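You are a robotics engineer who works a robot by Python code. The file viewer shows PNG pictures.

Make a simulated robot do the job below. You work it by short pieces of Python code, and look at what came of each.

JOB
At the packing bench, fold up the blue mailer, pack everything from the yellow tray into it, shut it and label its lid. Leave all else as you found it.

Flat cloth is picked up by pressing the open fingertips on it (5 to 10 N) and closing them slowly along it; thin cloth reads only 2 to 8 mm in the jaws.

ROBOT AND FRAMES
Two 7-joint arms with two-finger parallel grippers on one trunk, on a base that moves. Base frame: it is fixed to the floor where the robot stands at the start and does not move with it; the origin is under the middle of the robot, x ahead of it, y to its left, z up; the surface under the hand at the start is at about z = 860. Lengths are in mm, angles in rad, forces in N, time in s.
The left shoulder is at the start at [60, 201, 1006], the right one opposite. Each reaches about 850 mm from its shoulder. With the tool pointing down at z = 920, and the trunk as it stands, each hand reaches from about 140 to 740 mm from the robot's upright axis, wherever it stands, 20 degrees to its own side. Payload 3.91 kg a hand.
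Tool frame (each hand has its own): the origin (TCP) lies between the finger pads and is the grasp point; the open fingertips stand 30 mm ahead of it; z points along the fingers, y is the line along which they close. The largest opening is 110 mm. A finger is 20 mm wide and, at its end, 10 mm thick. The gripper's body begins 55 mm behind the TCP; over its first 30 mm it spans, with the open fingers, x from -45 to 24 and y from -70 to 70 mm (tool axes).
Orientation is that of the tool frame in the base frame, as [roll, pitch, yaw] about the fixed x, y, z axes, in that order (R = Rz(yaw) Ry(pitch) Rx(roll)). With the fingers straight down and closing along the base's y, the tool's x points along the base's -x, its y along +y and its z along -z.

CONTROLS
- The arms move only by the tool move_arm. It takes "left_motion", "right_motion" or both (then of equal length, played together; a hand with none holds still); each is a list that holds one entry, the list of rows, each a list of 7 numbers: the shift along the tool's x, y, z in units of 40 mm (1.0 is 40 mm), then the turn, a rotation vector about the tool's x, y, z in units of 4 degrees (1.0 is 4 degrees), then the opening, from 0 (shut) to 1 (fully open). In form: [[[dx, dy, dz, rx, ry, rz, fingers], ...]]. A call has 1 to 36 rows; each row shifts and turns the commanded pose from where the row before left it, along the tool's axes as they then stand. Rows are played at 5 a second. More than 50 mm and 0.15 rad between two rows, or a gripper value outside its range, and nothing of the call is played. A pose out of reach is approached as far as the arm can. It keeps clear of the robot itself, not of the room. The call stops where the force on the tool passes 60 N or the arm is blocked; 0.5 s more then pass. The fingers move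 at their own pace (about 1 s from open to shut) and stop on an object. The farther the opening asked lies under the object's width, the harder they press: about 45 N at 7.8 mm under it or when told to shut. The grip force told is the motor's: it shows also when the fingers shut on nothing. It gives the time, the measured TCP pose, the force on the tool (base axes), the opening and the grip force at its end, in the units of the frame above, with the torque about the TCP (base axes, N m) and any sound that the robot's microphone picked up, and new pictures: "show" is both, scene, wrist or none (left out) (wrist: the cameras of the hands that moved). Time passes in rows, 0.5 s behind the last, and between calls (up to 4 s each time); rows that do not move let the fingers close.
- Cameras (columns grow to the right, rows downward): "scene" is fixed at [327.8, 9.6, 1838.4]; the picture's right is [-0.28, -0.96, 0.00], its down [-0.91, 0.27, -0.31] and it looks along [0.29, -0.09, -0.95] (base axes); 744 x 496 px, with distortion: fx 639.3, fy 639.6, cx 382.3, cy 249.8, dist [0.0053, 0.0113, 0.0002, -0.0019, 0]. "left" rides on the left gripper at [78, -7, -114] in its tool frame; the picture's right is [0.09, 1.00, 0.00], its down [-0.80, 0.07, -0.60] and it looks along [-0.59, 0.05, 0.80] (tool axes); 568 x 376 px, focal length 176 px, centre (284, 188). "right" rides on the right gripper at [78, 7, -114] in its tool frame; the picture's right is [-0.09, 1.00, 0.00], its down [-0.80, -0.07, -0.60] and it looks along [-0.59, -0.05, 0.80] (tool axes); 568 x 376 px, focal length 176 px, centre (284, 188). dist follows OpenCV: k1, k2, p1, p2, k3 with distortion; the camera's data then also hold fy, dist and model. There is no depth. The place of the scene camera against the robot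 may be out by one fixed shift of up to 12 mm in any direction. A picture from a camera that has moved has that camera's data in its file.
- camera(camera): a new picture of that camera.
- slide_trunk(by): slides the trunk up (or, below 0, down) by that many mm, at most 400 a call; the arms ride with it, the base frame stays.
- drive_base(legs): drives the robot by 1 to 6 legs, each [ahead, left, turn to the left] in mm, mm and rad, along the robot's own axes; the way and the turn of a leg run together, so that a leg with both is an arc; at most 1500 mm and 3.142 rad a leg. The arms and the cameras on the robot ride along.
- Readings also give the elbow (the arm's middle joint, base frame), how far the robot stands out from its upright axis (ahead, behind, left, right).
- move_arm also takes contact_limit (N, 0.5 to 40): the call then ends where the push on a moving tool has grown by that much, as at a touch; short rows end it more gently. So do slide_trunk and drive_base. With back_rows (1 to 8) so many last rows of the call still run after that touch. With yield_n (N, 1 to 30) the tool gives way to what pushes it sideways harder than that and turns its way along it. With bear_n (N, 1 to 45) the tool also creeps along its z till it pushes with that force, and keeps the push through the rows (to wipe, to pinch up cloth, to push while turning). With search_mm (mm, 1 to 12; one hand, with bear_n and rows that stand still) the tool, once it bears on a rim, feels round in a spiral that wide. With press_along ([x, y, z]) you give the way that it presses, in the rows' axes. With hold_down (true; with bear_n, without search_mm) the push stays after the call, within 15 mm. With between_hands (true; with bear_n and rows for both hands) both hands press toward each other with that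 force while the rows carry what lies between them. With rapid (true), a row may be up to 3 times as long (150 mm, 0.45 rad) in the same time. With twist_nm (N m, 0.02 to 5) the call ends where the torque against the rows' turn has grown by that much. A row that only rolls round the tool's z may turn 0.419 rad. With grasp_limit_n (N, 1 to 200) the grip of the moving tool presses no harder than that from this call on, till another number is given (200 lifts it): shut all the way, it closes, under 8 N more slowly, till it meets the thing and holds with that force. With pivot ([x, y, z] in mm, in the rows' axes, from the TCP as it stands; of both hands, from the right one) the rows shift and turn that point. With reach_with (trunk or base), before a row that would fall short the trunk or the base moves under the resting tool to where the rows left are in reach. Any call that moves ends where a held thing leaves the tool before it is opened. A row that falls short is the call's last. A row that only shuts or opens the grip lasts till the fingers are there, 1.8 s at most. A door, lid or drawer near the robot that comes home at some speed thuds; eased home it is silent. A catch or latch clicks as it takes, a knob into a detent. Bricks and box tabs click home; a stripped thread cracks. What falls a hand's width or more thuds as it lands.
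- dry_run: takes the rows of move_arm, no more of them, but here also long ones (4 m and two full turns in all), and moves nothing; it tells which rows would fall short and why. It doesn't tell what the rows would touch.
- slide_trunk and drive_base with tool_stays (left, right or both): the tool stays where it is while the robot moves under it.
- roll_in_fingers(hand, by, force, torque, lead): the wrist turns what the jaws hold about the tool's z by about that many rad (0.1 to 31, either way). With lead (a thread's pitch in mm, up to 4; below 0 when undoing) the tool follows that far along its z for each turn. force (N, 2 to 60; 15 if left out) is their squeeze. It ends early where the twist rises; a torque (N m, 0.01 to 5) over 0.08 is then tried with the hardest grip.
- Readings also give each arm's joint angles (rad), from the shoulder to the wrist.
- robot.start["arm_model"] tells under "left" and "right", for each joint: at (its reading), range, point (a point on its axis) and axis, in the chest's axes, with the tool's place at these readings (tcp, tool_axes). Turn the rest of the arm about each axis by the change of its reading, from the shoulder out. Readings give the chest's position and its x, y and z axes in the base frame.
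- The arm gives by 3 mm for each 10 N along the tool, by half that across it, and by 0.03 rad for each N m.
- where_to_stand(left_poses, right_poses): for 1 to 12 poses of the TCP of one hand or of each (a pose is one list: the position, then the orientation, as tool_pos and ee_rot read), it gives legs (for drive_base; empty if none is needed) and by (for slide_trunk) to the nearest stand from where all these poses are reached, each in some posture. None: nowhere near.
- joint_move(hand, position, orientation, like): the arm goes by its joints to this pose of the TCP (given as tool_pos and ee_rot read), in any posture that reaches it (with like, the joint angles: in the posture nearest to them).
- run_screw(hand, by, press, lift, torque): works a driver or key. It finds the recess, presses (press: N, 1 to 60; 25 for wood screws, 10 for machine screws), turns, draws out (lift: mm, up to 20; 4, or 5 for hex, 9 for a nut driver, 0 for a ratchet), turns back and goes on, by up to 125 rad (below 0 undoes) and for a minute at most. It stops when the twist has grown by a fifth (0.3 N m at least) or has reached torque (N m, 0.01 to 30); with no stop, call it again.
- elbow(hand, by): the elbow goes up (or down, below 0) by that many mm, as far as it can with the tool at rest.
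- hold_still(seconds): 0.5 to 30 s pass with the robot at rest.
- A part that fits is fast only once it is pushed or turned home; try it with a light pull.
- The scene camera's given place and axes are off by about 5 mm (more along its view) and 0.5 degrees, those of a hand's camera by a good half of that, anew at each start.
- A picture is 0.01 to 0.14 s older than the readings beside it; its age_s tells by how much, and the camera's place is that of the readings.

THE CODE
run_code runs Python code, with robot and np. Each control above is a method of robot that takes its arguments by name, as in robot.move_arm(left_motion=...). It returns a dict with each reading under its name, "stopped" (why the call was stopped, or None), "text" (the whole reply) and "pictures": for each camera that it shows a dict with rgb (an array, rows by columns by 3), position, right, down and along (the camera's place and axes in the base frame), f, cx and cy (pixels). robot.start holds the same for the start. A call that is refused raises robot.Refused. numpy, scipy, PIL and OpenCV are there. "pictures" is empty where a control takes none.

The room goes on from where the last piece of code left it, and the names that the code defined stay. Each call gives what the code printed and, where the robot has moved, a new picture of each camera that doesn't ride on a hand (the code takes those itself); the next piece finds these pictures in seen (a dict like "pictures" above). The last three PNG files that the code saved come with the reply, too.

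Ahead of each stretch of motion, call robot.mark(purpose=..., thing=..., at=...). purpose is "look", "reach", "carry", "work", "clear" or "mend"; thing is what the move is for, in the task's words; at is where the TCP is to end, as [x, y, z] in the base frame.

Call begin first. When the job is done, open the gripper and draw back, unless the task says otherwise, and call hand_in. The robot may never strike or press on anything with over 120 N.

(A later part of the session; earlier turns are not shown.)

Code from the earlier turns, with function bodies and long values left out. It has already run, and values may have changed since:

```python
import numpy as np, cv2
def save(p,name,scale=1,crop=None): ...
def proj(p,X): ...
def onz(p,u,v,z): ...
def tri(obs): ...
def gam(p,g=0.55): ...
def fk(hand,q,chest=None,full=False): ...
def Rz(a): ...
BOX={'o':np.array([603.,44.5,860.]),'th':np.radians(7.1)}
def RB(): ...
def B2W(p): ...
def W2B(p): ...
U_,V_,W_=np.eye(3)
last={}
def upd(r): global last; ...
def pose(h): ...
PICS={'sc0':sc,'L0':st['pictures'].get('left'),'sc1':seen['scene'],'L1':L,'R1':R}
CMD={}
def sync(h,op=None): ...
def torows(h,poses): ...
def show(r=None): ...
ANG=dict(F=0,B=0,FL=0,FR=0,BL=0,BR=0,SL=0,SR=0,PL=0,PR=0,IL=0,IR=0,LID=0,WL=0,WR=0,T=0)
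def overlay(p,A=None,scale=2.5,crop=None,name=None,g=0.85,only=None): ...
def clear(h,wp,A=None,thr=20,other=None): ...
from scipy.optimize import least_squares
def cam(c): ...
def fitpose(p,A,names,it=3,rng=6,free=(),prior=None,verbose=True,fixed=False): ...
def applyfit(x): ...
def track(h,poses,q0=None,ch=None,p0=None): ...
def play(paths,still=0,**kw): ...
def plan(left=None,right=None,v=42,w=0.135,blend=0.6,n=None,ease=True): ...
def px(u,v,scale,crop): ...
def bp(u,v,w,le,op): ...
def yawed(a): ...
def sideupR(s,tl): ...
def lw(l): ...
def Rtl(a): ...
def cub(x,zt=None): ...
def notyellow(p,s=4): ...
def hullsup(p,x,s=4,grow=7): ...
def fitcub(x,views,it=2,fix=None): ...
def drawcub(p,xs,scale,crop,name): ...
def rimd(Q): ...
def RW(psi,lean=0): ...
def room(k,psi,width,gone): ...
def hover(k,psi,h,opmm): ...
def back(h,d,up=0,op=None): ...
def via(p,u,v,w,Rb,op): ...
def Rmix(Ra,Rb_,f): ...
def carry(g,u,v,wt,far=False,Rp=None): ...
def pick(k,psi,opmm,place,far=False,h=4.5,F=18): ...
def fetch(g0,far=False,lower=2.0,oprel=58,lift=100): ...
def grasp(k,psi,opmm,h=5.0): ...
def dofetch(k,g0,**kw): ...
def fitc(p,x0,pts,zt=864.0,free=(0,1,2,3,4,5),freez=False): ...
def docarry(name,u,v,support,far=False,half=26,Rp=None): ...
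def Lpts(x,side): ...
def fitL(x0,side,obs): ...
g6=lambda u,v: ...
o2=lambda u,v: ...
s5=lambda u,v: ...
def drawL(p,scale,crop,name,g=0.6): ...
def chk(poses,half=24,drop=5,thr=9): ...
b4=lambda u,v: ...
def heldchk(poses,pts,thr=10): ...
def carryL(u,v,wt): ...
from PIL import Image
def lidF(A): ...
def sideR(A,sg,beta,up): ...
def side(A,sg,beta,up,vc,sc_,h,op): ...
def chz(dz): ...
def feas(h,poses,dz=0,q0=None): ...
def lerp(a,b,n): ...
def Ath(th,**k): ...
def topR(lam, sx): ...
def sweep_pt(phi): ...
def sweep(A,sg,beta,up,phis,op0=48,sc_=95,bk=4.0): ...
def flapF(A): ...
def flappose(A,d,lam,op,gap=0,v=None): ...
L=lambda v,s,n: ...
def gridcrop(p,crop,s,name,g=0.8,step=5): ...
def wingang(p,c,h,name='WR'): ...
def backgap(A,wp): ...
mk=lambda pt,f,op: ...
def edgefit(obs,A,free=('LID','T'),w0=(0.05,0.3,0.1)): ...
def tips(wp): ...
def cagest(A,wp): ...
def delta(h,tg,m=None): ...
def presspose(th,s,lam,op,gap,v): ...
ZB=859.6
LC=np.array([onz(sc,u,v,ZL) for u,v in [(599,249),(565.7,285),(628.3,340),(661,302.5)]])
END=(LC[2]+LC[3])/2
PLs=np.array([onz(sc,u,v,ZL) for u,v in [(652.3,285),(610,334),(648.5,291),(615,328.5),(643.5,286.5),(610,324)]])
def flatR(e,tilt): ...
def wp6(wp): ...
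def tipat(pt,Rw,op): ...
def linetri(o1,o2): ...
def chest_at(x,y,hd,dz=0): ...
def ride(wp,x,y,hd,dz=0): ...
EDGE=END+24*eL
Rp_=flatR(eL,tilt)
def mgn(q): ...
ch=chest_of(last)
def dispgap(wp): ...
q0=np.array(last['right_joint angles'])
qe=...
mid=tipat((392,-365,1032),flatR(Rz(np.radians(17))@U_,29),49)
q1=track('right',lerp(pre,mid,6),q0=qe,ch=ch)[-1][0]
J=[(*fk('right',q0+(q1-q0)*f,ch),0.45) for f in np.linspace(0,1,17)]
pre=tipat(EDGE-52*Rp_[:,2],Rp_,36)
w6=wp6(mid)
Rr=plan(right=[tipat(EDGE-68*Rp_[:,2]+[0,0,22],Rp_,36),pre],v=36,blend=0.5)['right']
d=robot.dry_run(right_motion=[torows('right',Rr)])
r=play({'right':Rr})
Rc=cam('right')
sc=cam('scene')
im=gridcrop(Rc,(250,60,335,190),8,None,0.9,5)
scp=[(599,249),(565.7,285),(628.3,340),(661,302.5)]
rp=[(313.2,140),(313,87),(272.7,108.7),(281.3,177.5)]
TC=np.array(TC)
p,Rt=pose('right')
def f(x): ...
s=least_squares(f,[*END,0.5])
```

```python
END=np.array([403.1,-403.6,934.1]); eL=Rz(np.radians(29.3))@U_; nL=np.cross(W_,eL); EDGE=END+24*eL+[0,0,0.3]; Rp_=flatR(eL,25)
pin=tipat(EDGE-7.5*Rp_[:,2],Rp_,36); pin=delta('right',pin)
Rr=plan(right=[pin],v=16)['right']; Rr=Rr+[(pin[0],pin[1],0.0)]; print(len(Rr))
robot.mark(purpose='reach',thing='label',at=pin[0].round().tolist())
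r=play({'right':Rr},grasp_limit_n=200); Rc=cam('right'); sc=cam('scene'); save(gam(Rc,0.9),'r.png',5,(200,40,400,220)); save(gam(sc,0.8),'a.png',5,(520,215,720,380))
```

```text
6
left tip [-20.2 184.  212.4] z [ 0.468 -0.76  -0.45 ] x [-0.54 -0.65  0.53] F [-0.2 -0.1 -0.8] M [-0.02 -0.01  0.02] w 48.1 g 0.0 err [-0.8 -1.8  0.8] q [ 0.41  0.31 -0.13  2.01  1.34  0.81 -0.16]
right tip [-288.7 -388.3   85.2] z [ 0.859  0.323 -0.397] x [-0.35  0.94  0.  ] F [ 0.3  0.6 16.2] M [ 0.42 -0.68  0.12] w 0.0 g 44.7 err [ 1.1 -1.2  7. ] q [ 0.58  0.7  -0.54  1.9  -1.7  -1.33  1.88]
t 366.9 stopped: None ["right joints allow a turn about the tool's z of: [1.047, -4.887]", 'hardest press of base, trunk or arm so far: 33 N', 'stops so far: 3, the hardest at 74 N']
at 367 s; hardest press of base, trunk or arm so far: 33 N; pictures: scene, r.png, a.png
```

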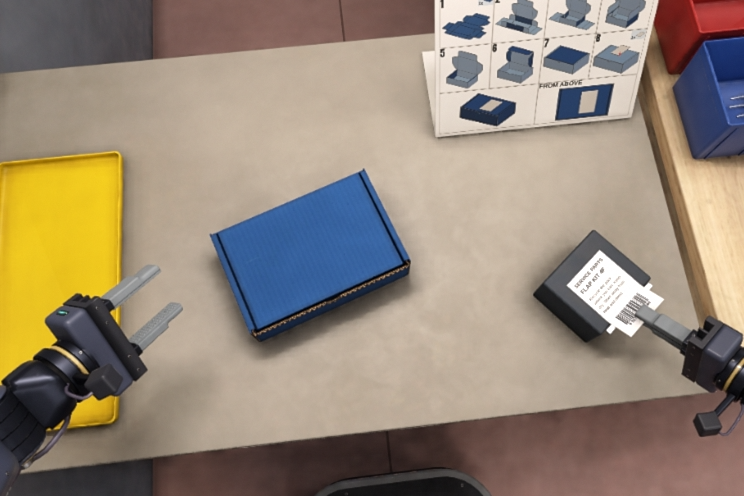

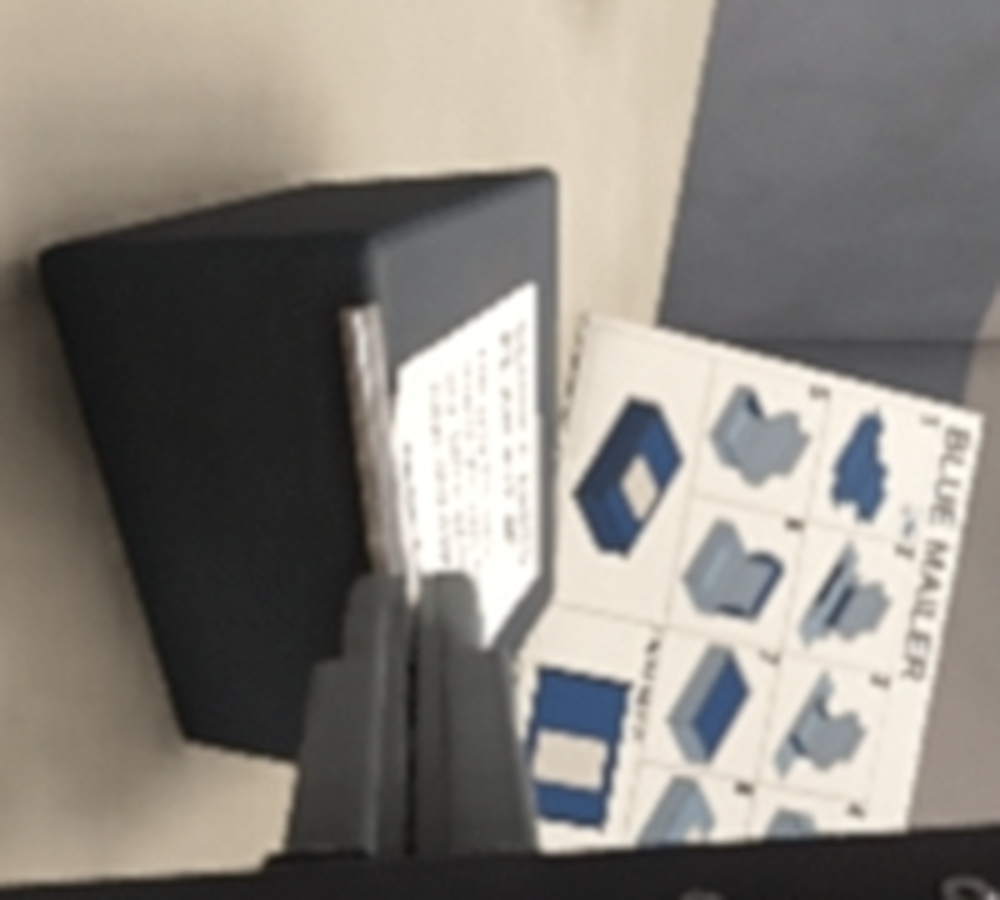

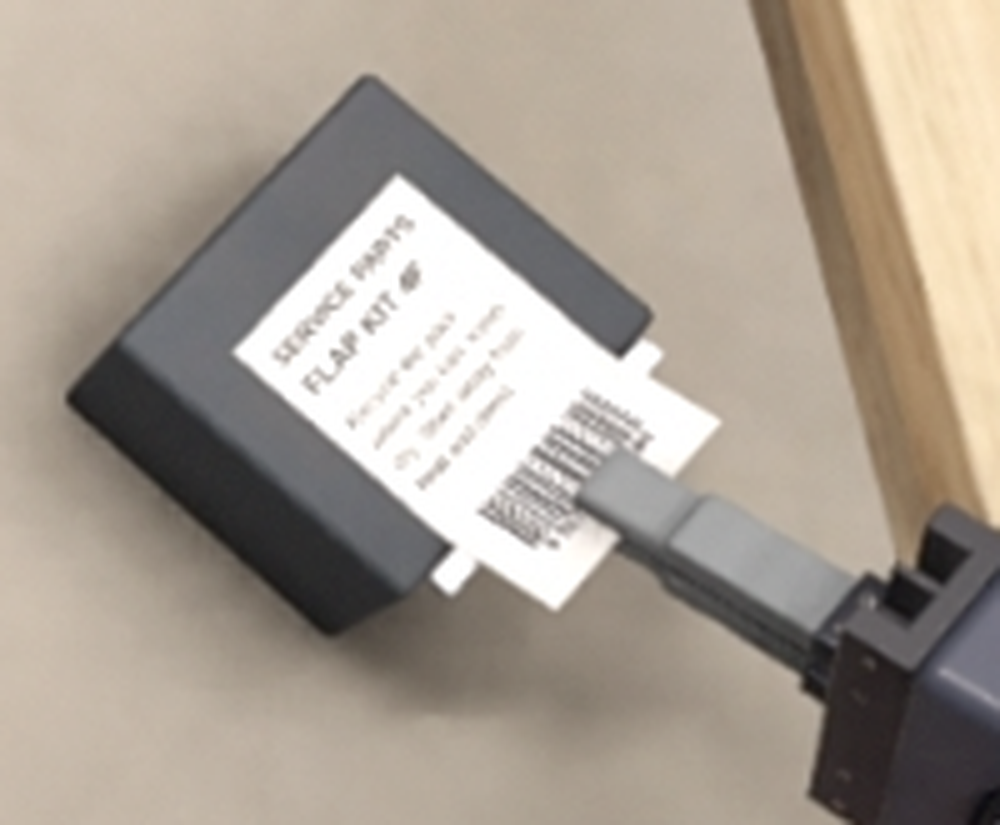

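```python
p,Rt,_=CMD['right']; dirp=W_*np.cos(np.radians(14))+eL*np.sin(np.radians(14))
Rr=[(p+[0,0,7],Rt,0.0)]+[(p+[0,0,7]+dirp*s,Rt,0.0) for s in (6,14,23,33,43,53,60)]
robot.mark(purpose='work',thing='label',at=Rr[-1][0].round().tolist())
r=play({'right':Rr},contact_limit=28); Rc=cam('right'); sc=cam('scene'); save(gam(Rc,0.9),'r.png',4,(150,20,400,230)); save(gam(sc,0.8),'a.png',5,(520,215,720,380))
```

```text
left tip [-19.3 182.7 211.3] z [ 0.468 -0.76  -0.45 ] x [-0.54 -0.65  0.53] F [ 0.1 -0.1 -0.1] M [-0.   -0.02  0.02] w 48.1 g 0.1 err [ 0.1 -3.1 -0.3] q [ 0.41  0.31 -0.13  2.01  1.34  0.81 -0.16]
right tip [-277.4 -383.7  142.1] z [ 0.848  0.315 -0.425] x [-0.35  0.94 -0.  ] F [ 0.  -0.4  0.2] M [ 0.02 -0.02 -0.05] w 0.0 g 44.5 err [-0.9 -1.4 -0.4] q [ 0.47  0.51 -0.57  1.95 -1.77 -1.25  2.05]
t 369.9 stopped: None ["right joints allow a turn about the tool's z of: [0.873, -5.061]", 'hardest press of base, trunk or arm so far: 33 N', 'stops so far: 3, the hardest at 74 N']
at 370 s; hardest press of base, trunk or arm so far: 33 N; pictures: scene, r.png, a.png
```

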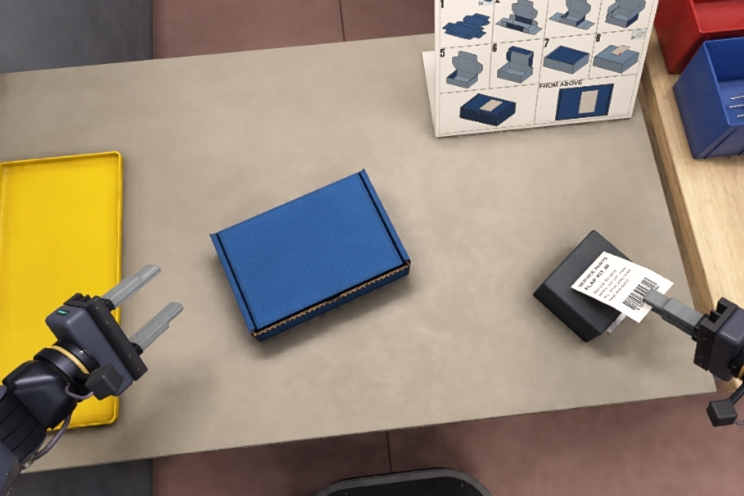

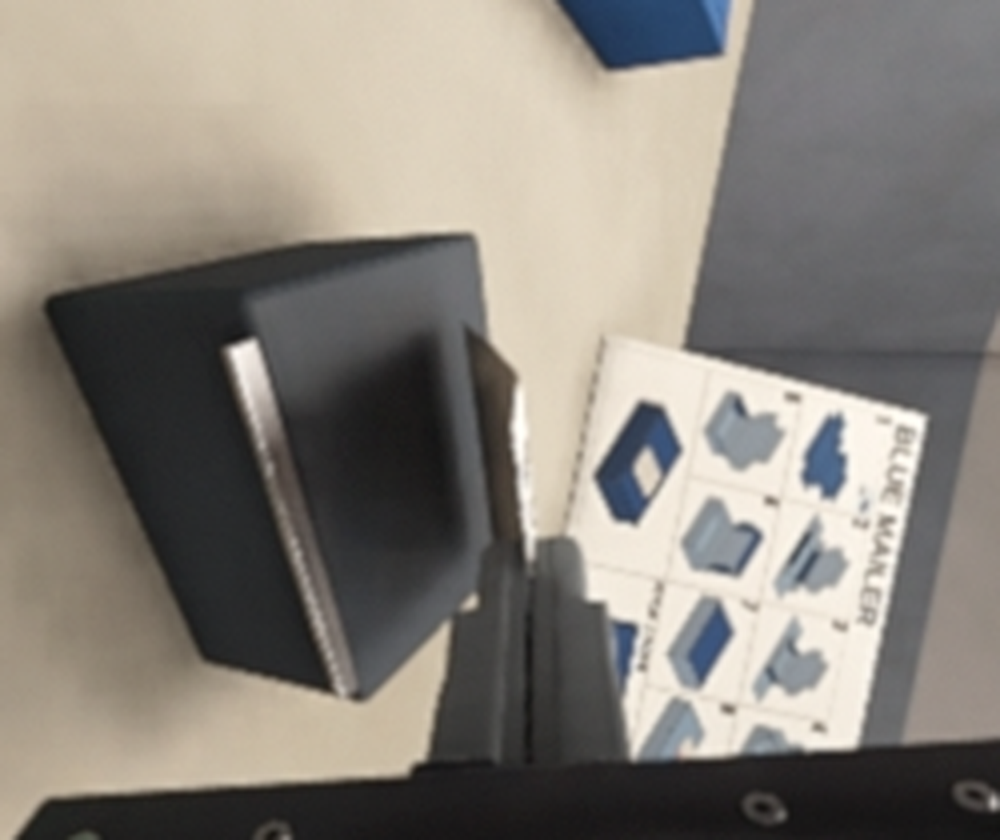

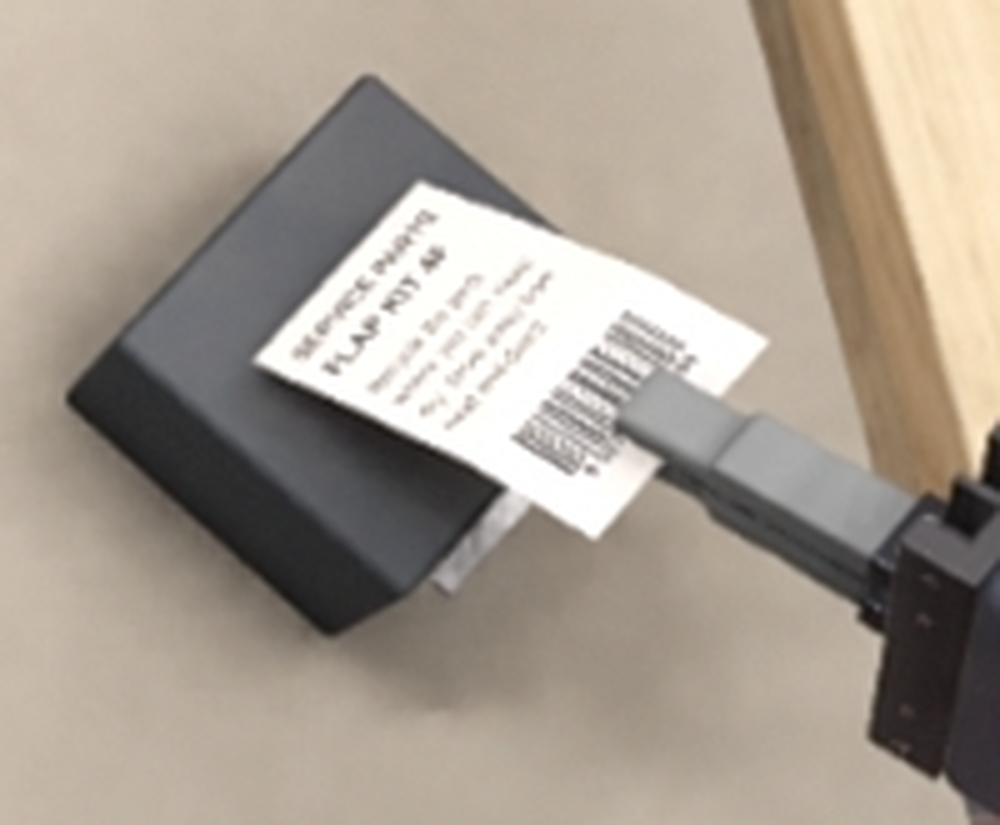

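```python
p,Rt=pose('right'); tp=p+30*Rt[:,2]
sp=[px(u,v,5,(520,215)) for u,v in [(418,180),(253,358),(595,542),(770,338)]]
FL_,res=tri([(sc,*sp[1]),(Rc,*px(465,327,4,(150,20)))]); print(FL_.round(1),res)
NL_,res=tri([(sc,*sp[2]),(Rc,*px(517,382,4,(150,20)))]); print(NL_.round(1),res)
FR_=onz(sc,*sp[0],FL_[2]); NR_=onz(sc,*sp[3],NL_[2])
for n_,X in (('FR',FR_),('FL',FL_),('NL',NL_),('NR',NR_)): print(n_,X.round(1),'tool',((X-tp)@Rt).round(1))
print('yaw far',np.degrees(np.arctan2(*(FL_-FR_)[1::-1]))-90,'near',np.degrees(np.arctan2(*(NL_-NR_)[1::-1]))-90,'axis',np.degrees(np.arctan2(*((FL_+FR_-NL_-NR_))[1::-1])),'tool',np.degrees(np.arctan2(Rt[1,2],Rt[0,2])),np.linalg.norm(FL_-NL_), tp)
gridcrop(Rc,(250,90,300,165),12,'r.png',0.8,5);
```

```text
[ 480.9 -317.9  941.9] [array([ 0.5, -0.5]), array([-0.4, -0.8])]
[ 396.2 -358.1 1009.2] [array([-1.5,  1.4]), array([1.6, 3.7])]
FR [ 517.3 -383.7  941.9] tool [-37.9 -21.1  95.9]
FL [ 480.9 -317.9  941.9] tool [ 37.3 -20.8  96.3]
NL [ 396.2 -358.1 1009.2] tool [ 43.9   0.2 -16.9]
NR [ 435.6 -428.  1009.2] tool [-36.3   0.2 -16.9]
yaw far 29.003365993462978 near 29.407715844242205 axis 26.917676493398442 tool 29.404404505263553 115.37087056021691 [ 430.95479723 -388.8688109  1001.74343444]
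at 370 s; hardest press of base, trunk or arm so far: 33 N; pictures: r.png
```

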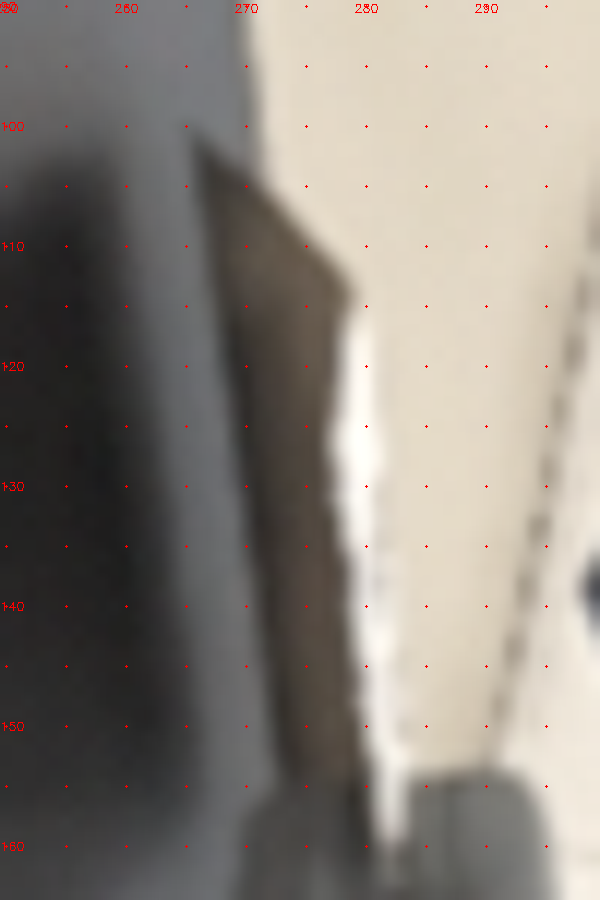

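```python
eB=RB()@U_; VL=-18.5; Rh=flatR(Rz(np.radians(0.2))@eB,18); R0=CMD['right'][1]
hov=tipat(B2W((-26.5,VL,143)),Rh,0)
mk=lambda pt,f:tipat(pt,Rmix(R0,Rh,f),0)
wr=[mk(tp+[25,45,32],0.12),mk(B2W((-75,-150,178)),0.75),mk(B2W((-32,VL-15,165)),1),hov]
Rr=plan(right=wr,v=36,blend=0.7)['right']; print(len(Rr))
far=[q[0]+q[1]@np.array([0,-23,126]) for q in Rr]; print([round(f_[2]) for f_ in far])
f,o=feas('right',Rr); print(f,[a[0].round(1).tolist() for a in o[::3]],o[-1][1].round())
gL=(*pose('left'),CMD['left'][2]); print([c for c in (clear('right',q,ANG,30,gL) for q in Rr) if c])
d=robot.dry_run(right_motion=[torows('right',Rr)]); print(d['text']); assert 'every row' in d['text'] and min(f_[2] for f_ in far)>945
robot.mark(purpose='carry',thing='label',at=hov[0].round().tolist())
r=play({'right':Rr}); Rc=cam('right'); sc=cam('scene'); Lc=cam('left')
save(gam(sc,0.9),'a.png',4,(195,155,445,385)); save(gam(Lc,0.8),'l.png',4,(230,0,480,230)); save(gam(Rc,0.9),'r.png',4,(150,0,400,230))
```

```text
15
[951, 965, 973, 976, 977, 978, 980, 981, 982, 982, 980, 977, 971, 960, 951]
{'err': np.float64(0.1), 'margin': np.float64(0.4), 'wall': 677, 'q': [-0.68, 1.0, -0.2, 1.98, 0.34, -0.94, 1.31]} [[0.4, 0.5, -0.6, 2.0, -1.7, -1.2, 2.1], [0.2, 0.4, -0.4, 2.2, -1.4, -1.0, 2.0], [-0.0, 0.5, -0.3, 2.3, -0.8, -0.8, 1.7], [-0.3, 0.7, -0.3, 2.2, -0.2, -0.8, 1.5], [-0.6, 0.9, -0.2, 2.1, 0.2, -0.9, 1.3]] [ 314. -104. 1364.]
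[]
every row is in reach
left tip [-19.2 185.6 211.1] z [ 0.47  -0.761 -0.448] x [-0.54 -0.65  0.53] F [ 0.8 -0.   0.7] M [-0.02  0.03 -0.04] w 48.1 g 0.1 err [ 0.1 -0.1 -0.6] q [ 0.41  0.31 -0.13  2.01  1.34  0.81 -0.16]
right tip [-27.2 -19.3 144.4] z [ 0.95   0.003 -0.312] x [-0.    1.   -0.01] F [-0.4 -0.5 -0.2] M [ 0.03 -0.    0.  ] w 0.0 g 44.2 err [-0.7 -0.8  1.5] q [-0.67  0.99 -0.2   1.99  0.33 -0.95  1.31]
t 373.9 stopped: None ["right joints allow a turn about the tool's z of: [3.491, -2.967]", 'hardest press of base, trunk or arm so far: 33 N', 'stops so far: 3, the hardest at 74 N']
at 374 s; hardest press of base, trunk or arm so far: 33 N; pictures: scene, a.png, l.png, r.png
```

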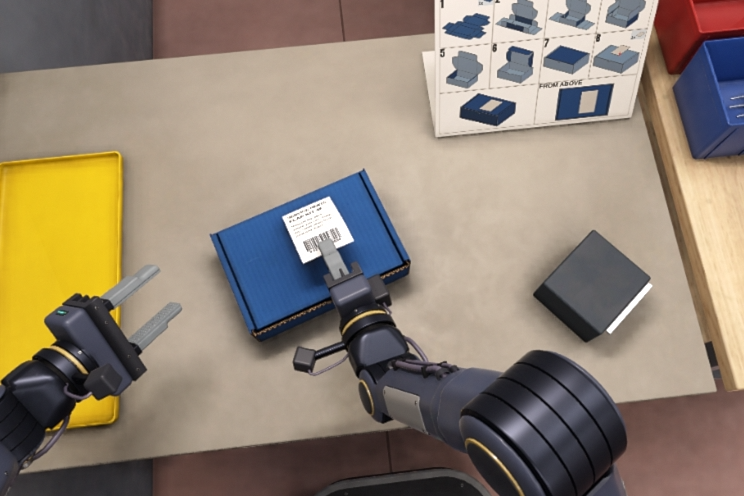

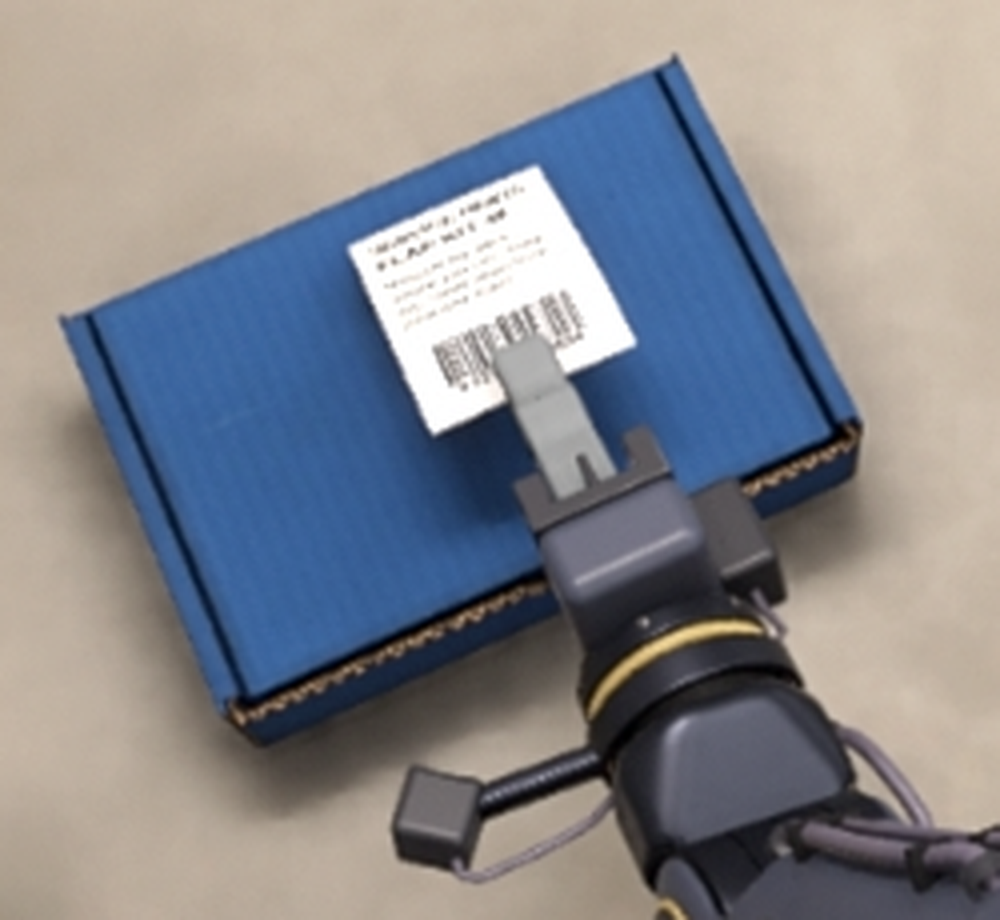

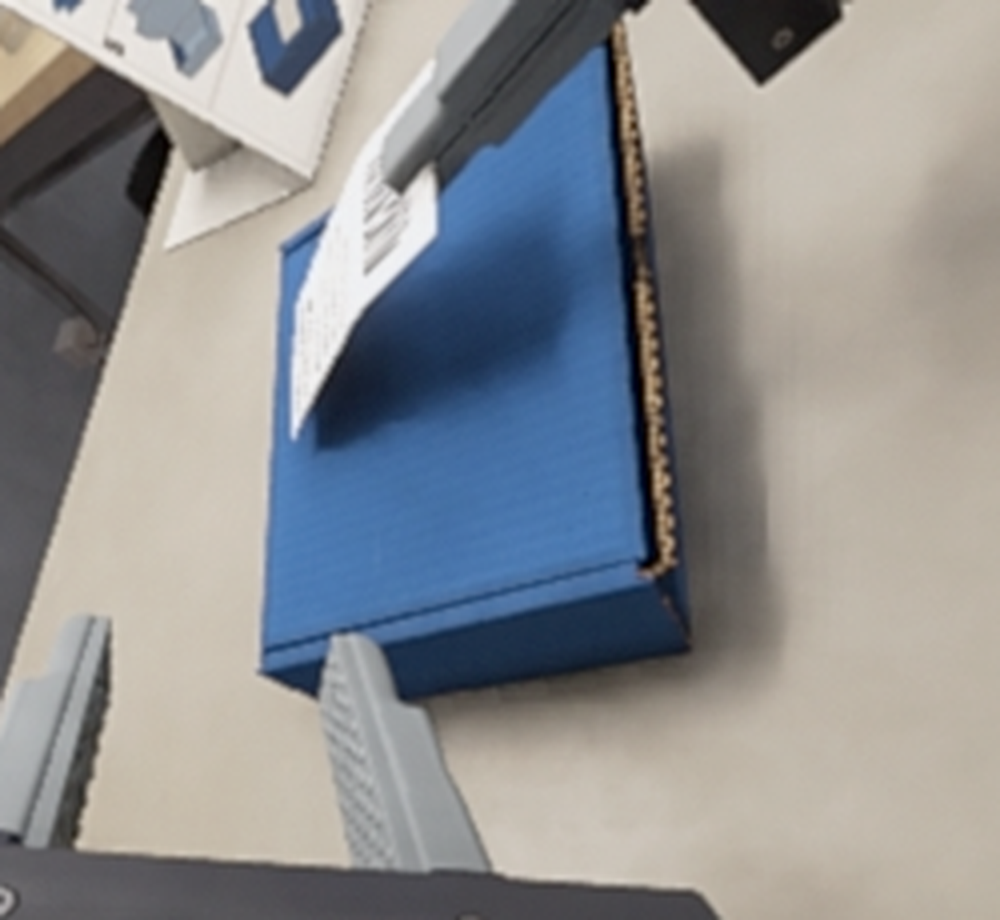

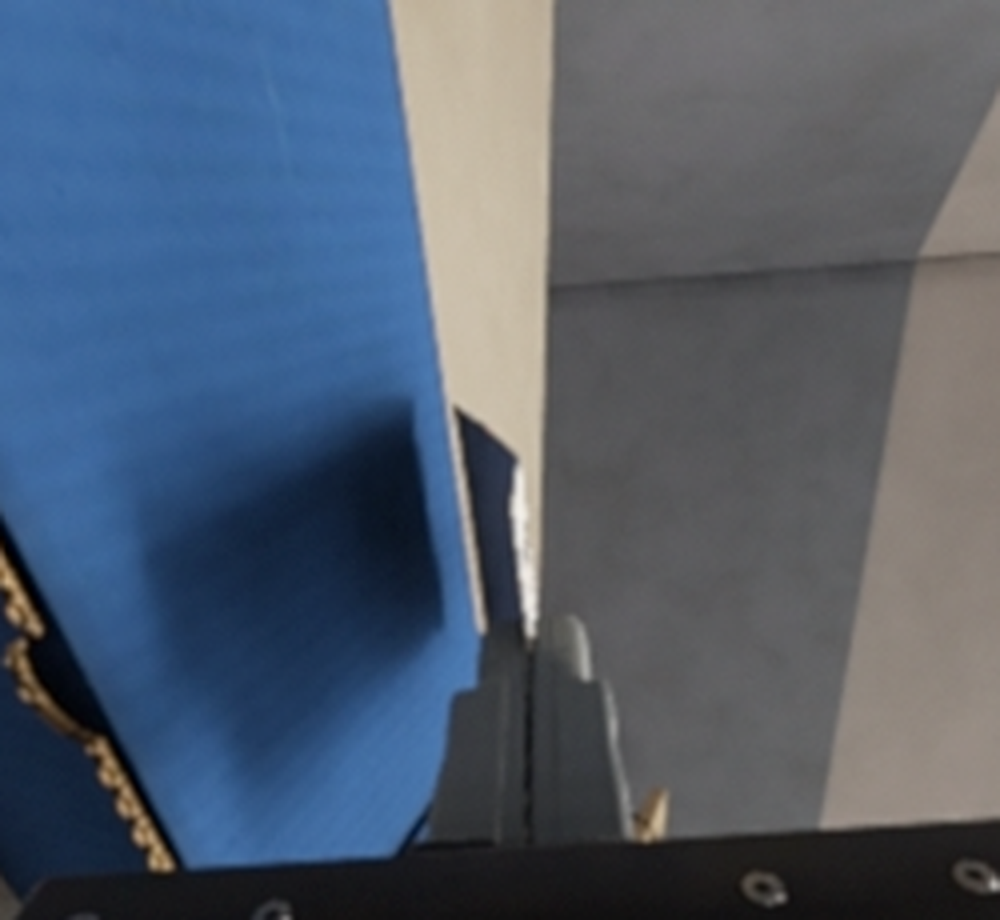

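```python
s_=lambda u,v:px(u,v,4,(195,155))
FL_,res=tri([(sc,*s_(348,243)),(Lc,*px(295,441,4,(230,0))),(Rc,*px(453,404,4,(150,0)))]); print('FL',W2B(FL_).round(1),res)
NL_,res=tri([(sc,*s_(432,436)),(Lc,*px(439,233,4,(230,0)))]); print('NL',W2B(NL_).round(1),res)
print('scene only',[W2B(onz(sc,*s_(*q),z)).round(1) for q,z in [((348,243),FL_[2]),((540,165),FL_[2]),((432,436),NL_[2]),((637,345),NL_[2])]])
print('box corners',[W2B(onz(sc,*s_(*q),ZB+78)).round(1) for q in [(60,316),(676,54),(861,425),(222,712)]])
print('lid corners',[W2B(onz(sc,*s_(*q),ZB+76)).round(1) for q in [(94,314),(655,74),(833,434),(249,696)]])
```

```text
FL [59.7 16.6 88.2] [array([-0.4,  0.5]), array([-0.7, -0.4]), array([-0.9,  0.3])]
NL [-40.6  17.5 143.8] [array([0.1, 0.2]), array([-0.2,  0.1])]
scene only [array([60.2, 15.8, 88.2]), array([ 58.4, -61.5,  88.2]), array([-40.3,  17.6, 143.8]), array([-40.3, -59.2, 143.8])]
box corners [array([ 83.3, 123.9,  78. ]), array([  82.6, -128.8,   78. ]), array([ -82.5, -127.7,   78. ]), array([-81.2, 124.4,  78. ])]
lid corners [array([ 79.5, 112.4,  76. ]), array([  79.2, -118.2,   76. ]), array([ -80.7, -117.1,   76. ]), array([-79.5, 113.8,  76. ])]
at 374 s; hardest press of base, trunk or arm so far: 33 N; pictures: none, as the robot has not moved
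```

```python
Rh2=Rz(np.radians(1.0))@Rh
pts=[(-28.3,136),(-28.7,130),(-34.8,117.3),(-39.1,105.3),(-41.3,95.3),(-42.2,90),(-42.3,88.3)]
Rr=[tipat(B2W((u+0.5,VL+0.3,w-1.0)),Rh2,0) for u,w in pts]
robot.mark(purpose='carry',thing='label',at=Rr[-1][0].round().tolist())
r=play({'right':Rr},contact_limit=6); assert not r['stopped']
Lk=cam('left'); p,Rt,_=CMD['right']
Rr=[(p+[0,0,1.0],Rt,7/110)]+[(p+[0,0,1.0]-Rt[:,2]*s,Rt,7/110) for s in (7,18,30)]
robot.mark(purpose='clear',thing='label',at=Rr[-1][0].round().tolist())
r=play({'right':Rr}); Rc=cam('right'); sc=cam('scene'); Lc=cam('left')
save(gam(Lk,0.8),'k.png',4,(230,0,480,230)); save(gam(Lc,0.8),'l.png',4,(230,0,480,230)); save(gam(Rc,0.9),'r.png',4,(150,0,400,230))
```

```text
left tip [-19.3 185.5 211.1] z [ 0.47  -0.761 -0.448] x [-0.54 -0.65  0.53] F [-0.3 -0.6  0. ] M [-0.01  0.01 -0.01] w 48.1 g 0.1 err [ 0.1 -0.2 -0.6] q [ 0.41  0.3  -0.13  2.01  1.34  0.81 -0.16]
right tip [-42.5 -19.7  85.8] z [ 0.95   0.018 -0.311] x [-0.02  1.   -0.  ] F [ 0.9 -1.1  0. ] M [ 0.06 -0.02 -0.12] w 0.0 g 44.5 err [-0.7 -1.5 -1.5] q [-0.63  1.14 -0.19  2.    0.26 -1.1   1.39]
t 377.0 stopped: None ["right joints allow a turn about the tool's z of: [3.491, -2.618]", 'hardest press of base, trunk or arm so far: 33 N', 'stops so far: 3, the hardest at 74 N']
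left tip [-19.3 185.6 211.1] z [ 0.47  -0.761 -0.448] x [-0.54 -0.65  0.53] F [0.6 0.2 0. ] M [-0.   -0.01  0.02] w 48.1 g 0.1 err [-0.  -0.1 -0.6] q [ 0.41  0.31 -0.13  2.01  1.34  0.81 -0.16]
right tip [-70.  -18.5  96.6] z [ 0.949  0.017 -0.314] x [-0.02  1.   -0.  ] F [ 0.1 -0.2  0.4] M [0. 0. 0.] w 7.8 g 0.1 err [ 0.3  0.3 -0.8] q [-0.65  1.1  -0.18  2.1   0.28 -1.16  1.39]
t 378.2 stopped: None ["right joints allow a turn about the tool's z of: [3.491, -2.618]", 'hardest press of base, trunk or arm so far: 33 N', 'stops so far: 3, the hardest at 74 N']
at 378 s; hardest press of base, trunk or arm so far: 33 N; pictures: scene, k.png, l.png, r.png
```

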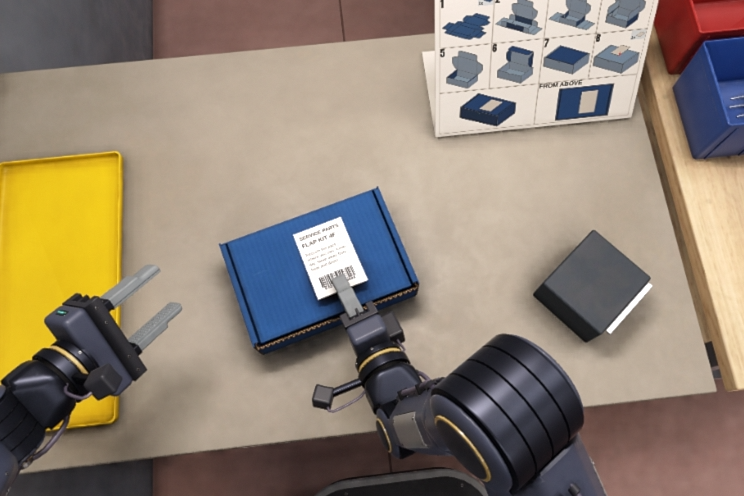

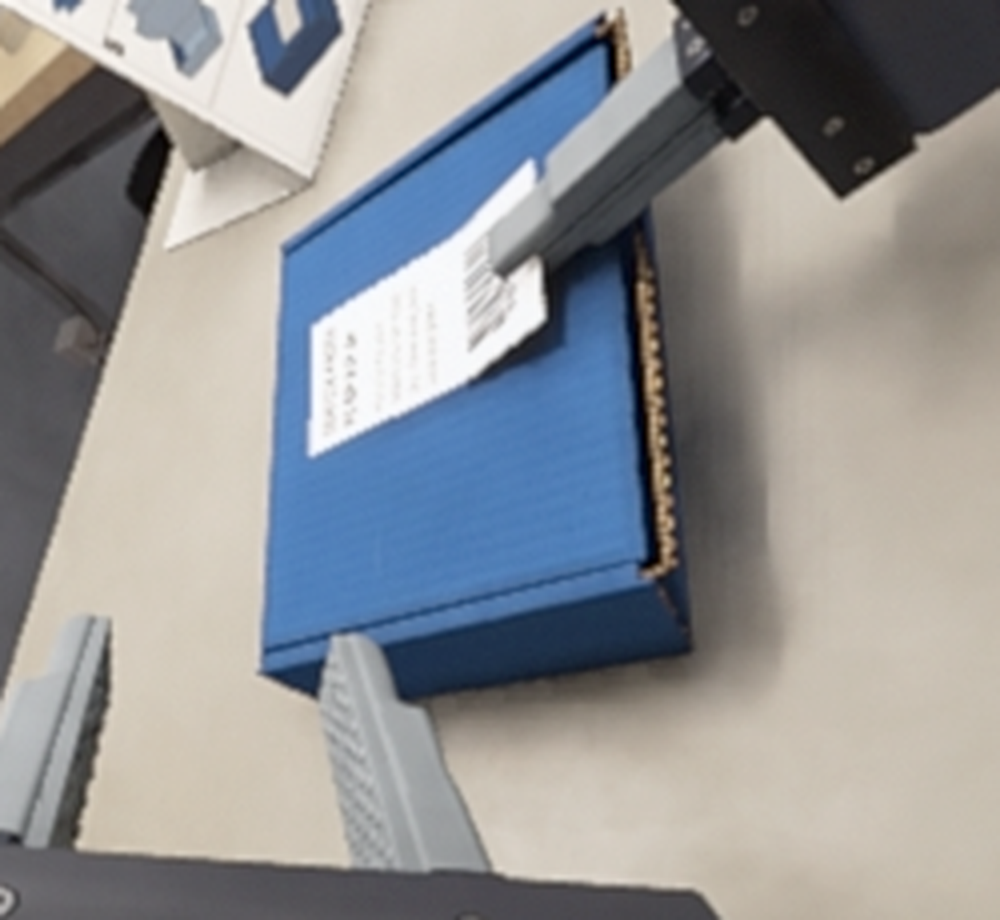

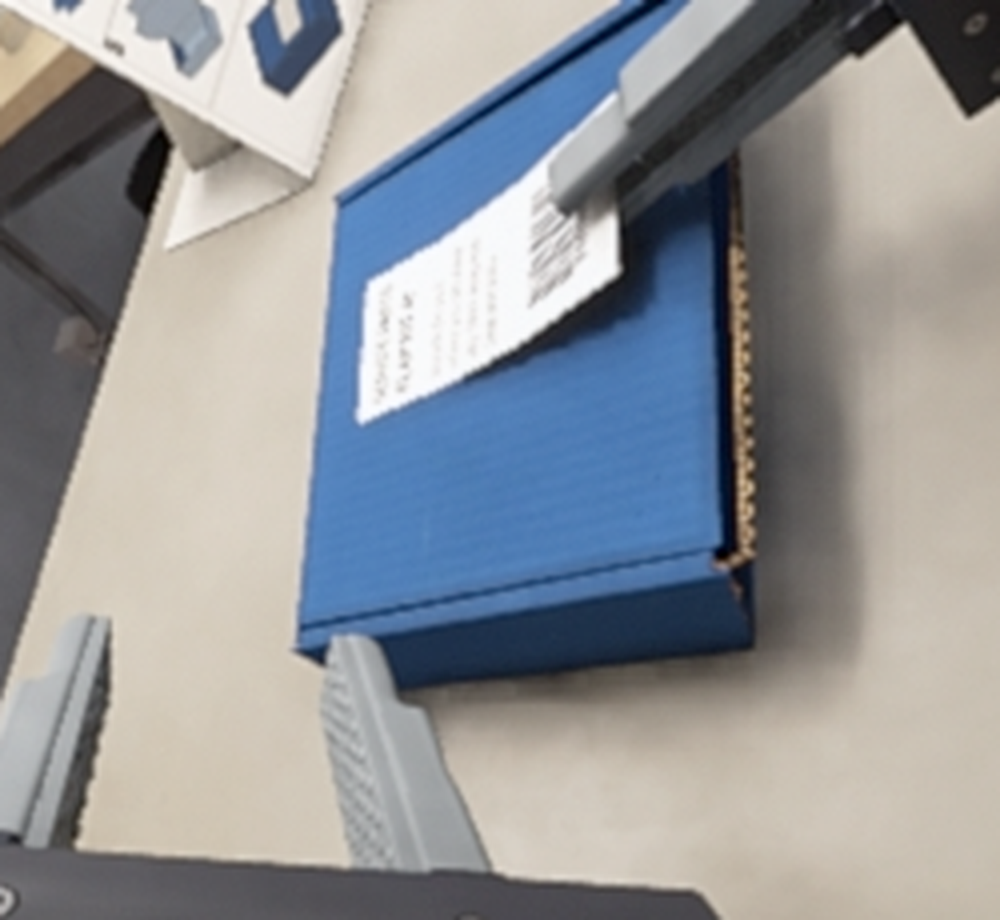

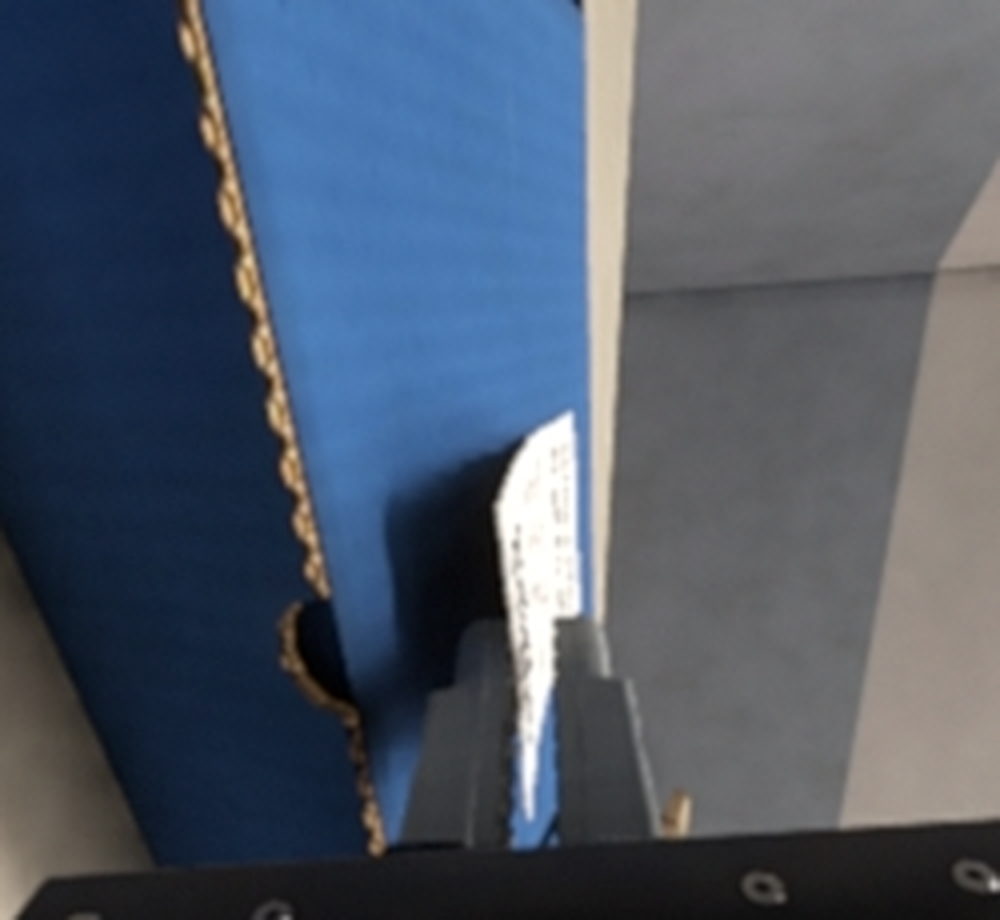

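```python
applyfit([-27,-1,0])
for k in range(2):
    xs=fitpose(sc,ANG,['F','SL','SR','floor','B'],free=()); applyfit(xs[:3])
xl=fitpose(Lc,ANG,['F','SL','SR','floor','B'],free=())
overlay(sc,ANG,4,(205,170,435,370),'a.png',only=['LID','F','SL','SR','B']); show()
gridcrop(sc,(280,205,385,315),9,'b.png',1.0,5);
```

```text
fit 232 pts du,dv,dth [ 2.39 -3.93 -1.26] {} med 1.79
fit 227 pts du,dv,dth [-0.   -0.07 -0.05] {} med 1.64
fit 272 pts du,dv,dth [-0.34  5.   -1.77] {} med 0.72
left tip [  0.9 190.7 211.1] z [ 0.487 -0.75  -0.448] x [-0.53 -0.66  0.53] F [0.6 0.2 0. ] M [-0.   -0.01  0.02] w 48.1 g 0.1 err [-0.  -0.1 -0.6] q [ 0.41  0.31 -0.13  2.01  1.34  0.81 -0.16]
right tip [-45.1 -14.6  96.6] z [ 0.949  0.038 -0.314] x [-0.04  1.   -0.  ] F [ 0.1 -0.2  0.4] M [0. 0. 0.] w 7.8 g 0.1 err [ 0.3  0.4 -0.8] q [-0.65  1.1  -0.18  2.1   0.28 -1.16  1.39]
at 378 s; hardest press of base, trunk or arm so far: 33 N; pictures: a.png, b.png
```

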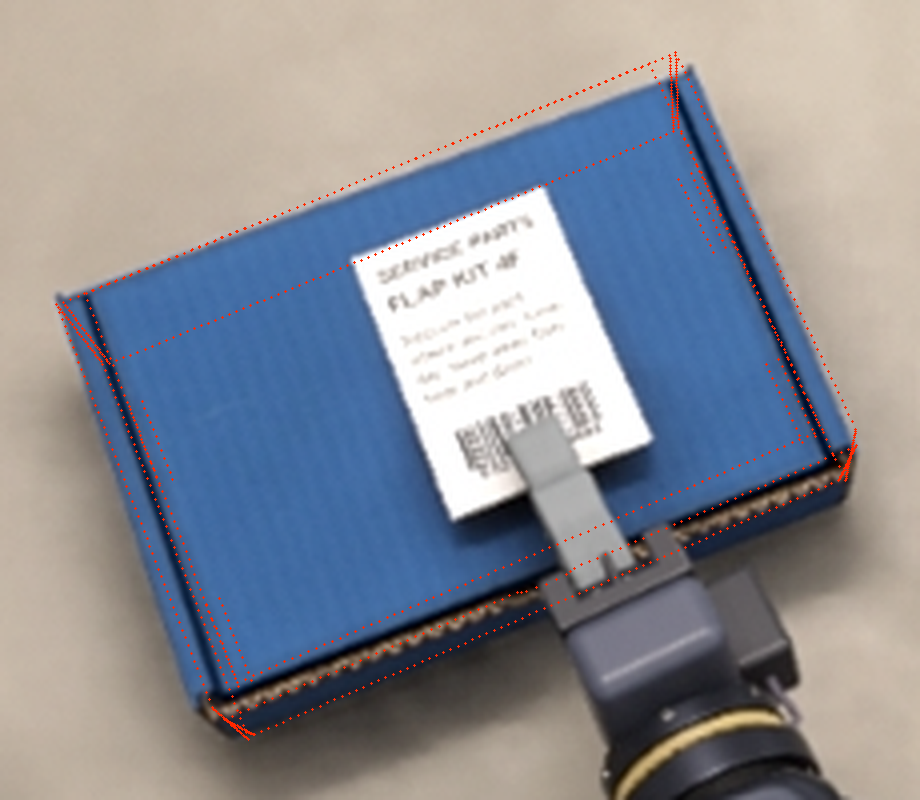

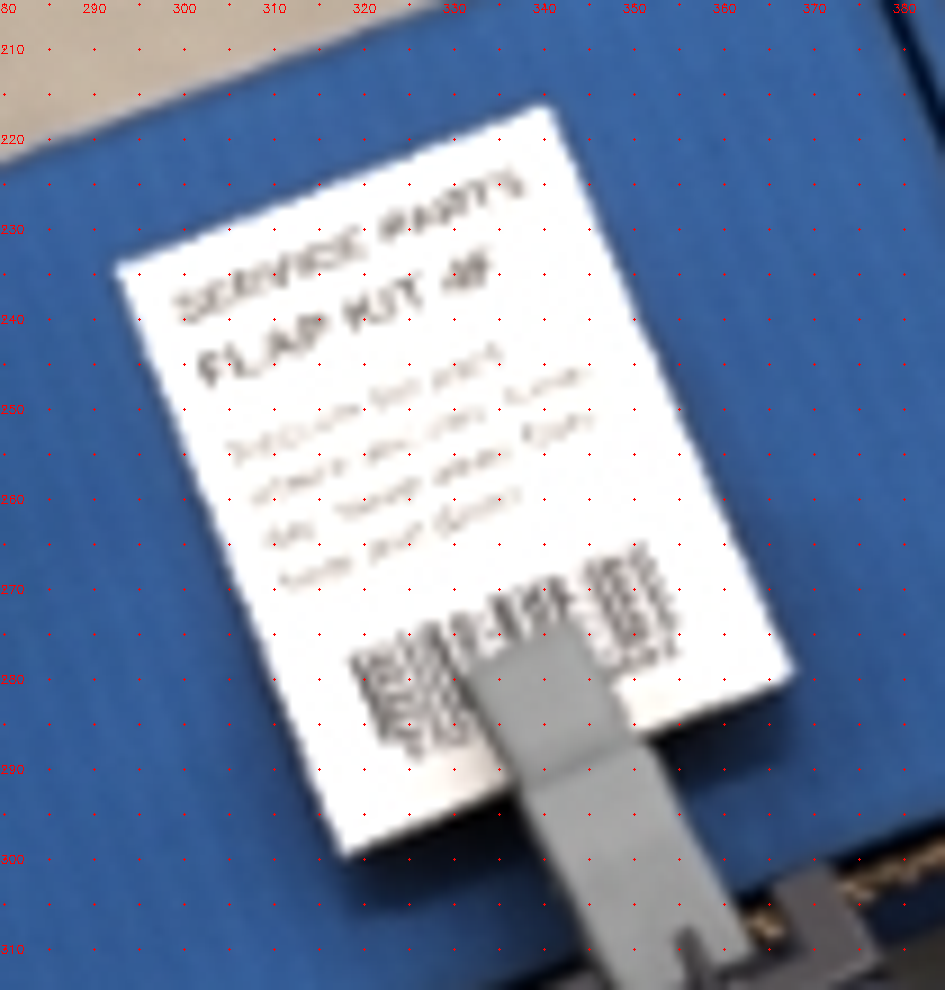

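```python
s_=lambda u,v:px(u,v,4,(205,170))
C=np.array([onz(sc,*s_(*q),ZB+78) for q in [(56,295),(692,66),(853,450),(199,703)]])
c=C.mean(0); ev=(C[0]+C[3]-C[1]-C[2]); BOX['th']=np.arctan2(ev[1],ev[0])-np.pi/2; BOX['o']=np.array([c[0],c[1],ZB]); applyfit([-0.5,1.0,0])
xs=fitpose(sc,ANG,['F','SL','SR','floor','B'],free=(),rng=3); xl=fitpose(Lc,ANG,['F','SL','SR','floor','B'],free=(),rng=4); print(BOX,np.degrees(BOX['th']),W2B(C).round(1))
lab=[W2B(onz(sc,u,v,ZB+z)).round(1) for u,v,z in [(292.3,234,77.3),(340.5,216,77.3),(367.8,279.3,98),(317.6,300,98)]]; print(lab)
overlay(sc,ANG,4,(205,170,435,370),'a.png',only=['LID','F','SL','SR','B']); show()
gridcrop(Rc,(255,90,315,215),9,'r.png',0.7,5);
```

```text
fit 218 pts du,dv,dth [-1.03  1.4   0.07] {} med 0.27
fit 257 pts du,dv,dth [2.43 3.21 0.57] {} med 0.51
{'o': array([618.17940932,  26.17757979, 859.6       ]), 'th': np.float64(0.0916612449150429)} 5.251802478546937 [[  82.6  126.1   78. ]
 [  82.  -127.3   78. ]
 [ -81.  -126.5   78. ]
 [ -81.6  123.7   78. ]]
[array([56.7, 19.6, 77.3]), array([ 57.3, -57.4,  77.3]), array([-55.4, -58.5,  98. ]), array([-57.7,  18.4,  98. ])]
left tip [ -4.3 188.9 211.1] z [ 0.519 -0.728 -0.448] x [-0.5  -0.68  0.53] F [0.6 0.2 0. ] M [-0.   -0.01  0.02] w 48.1 g 0.1 err [-0.  -0.1 -0.6] q [ 0.41  0.31 -0.13  2.01  1.34  0.81 -0.16]
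right tip [-41.5 -18.2  96.6] z [ 0.946  0.079 -0.314] x [-0.08  1.   -0.  ] F [ 0.1 -0.2  0.4] M [0. 0. 0.] w 7.8 g 0.1 err [ 0.3  0.4 -0.8] q [-0.65  1.1  -0.18  2.1   0.28 -1.16  1.39]
at 378 s; hardest press of base, trunk or arm so far: 33 N; pictures: a.png, r.png
```

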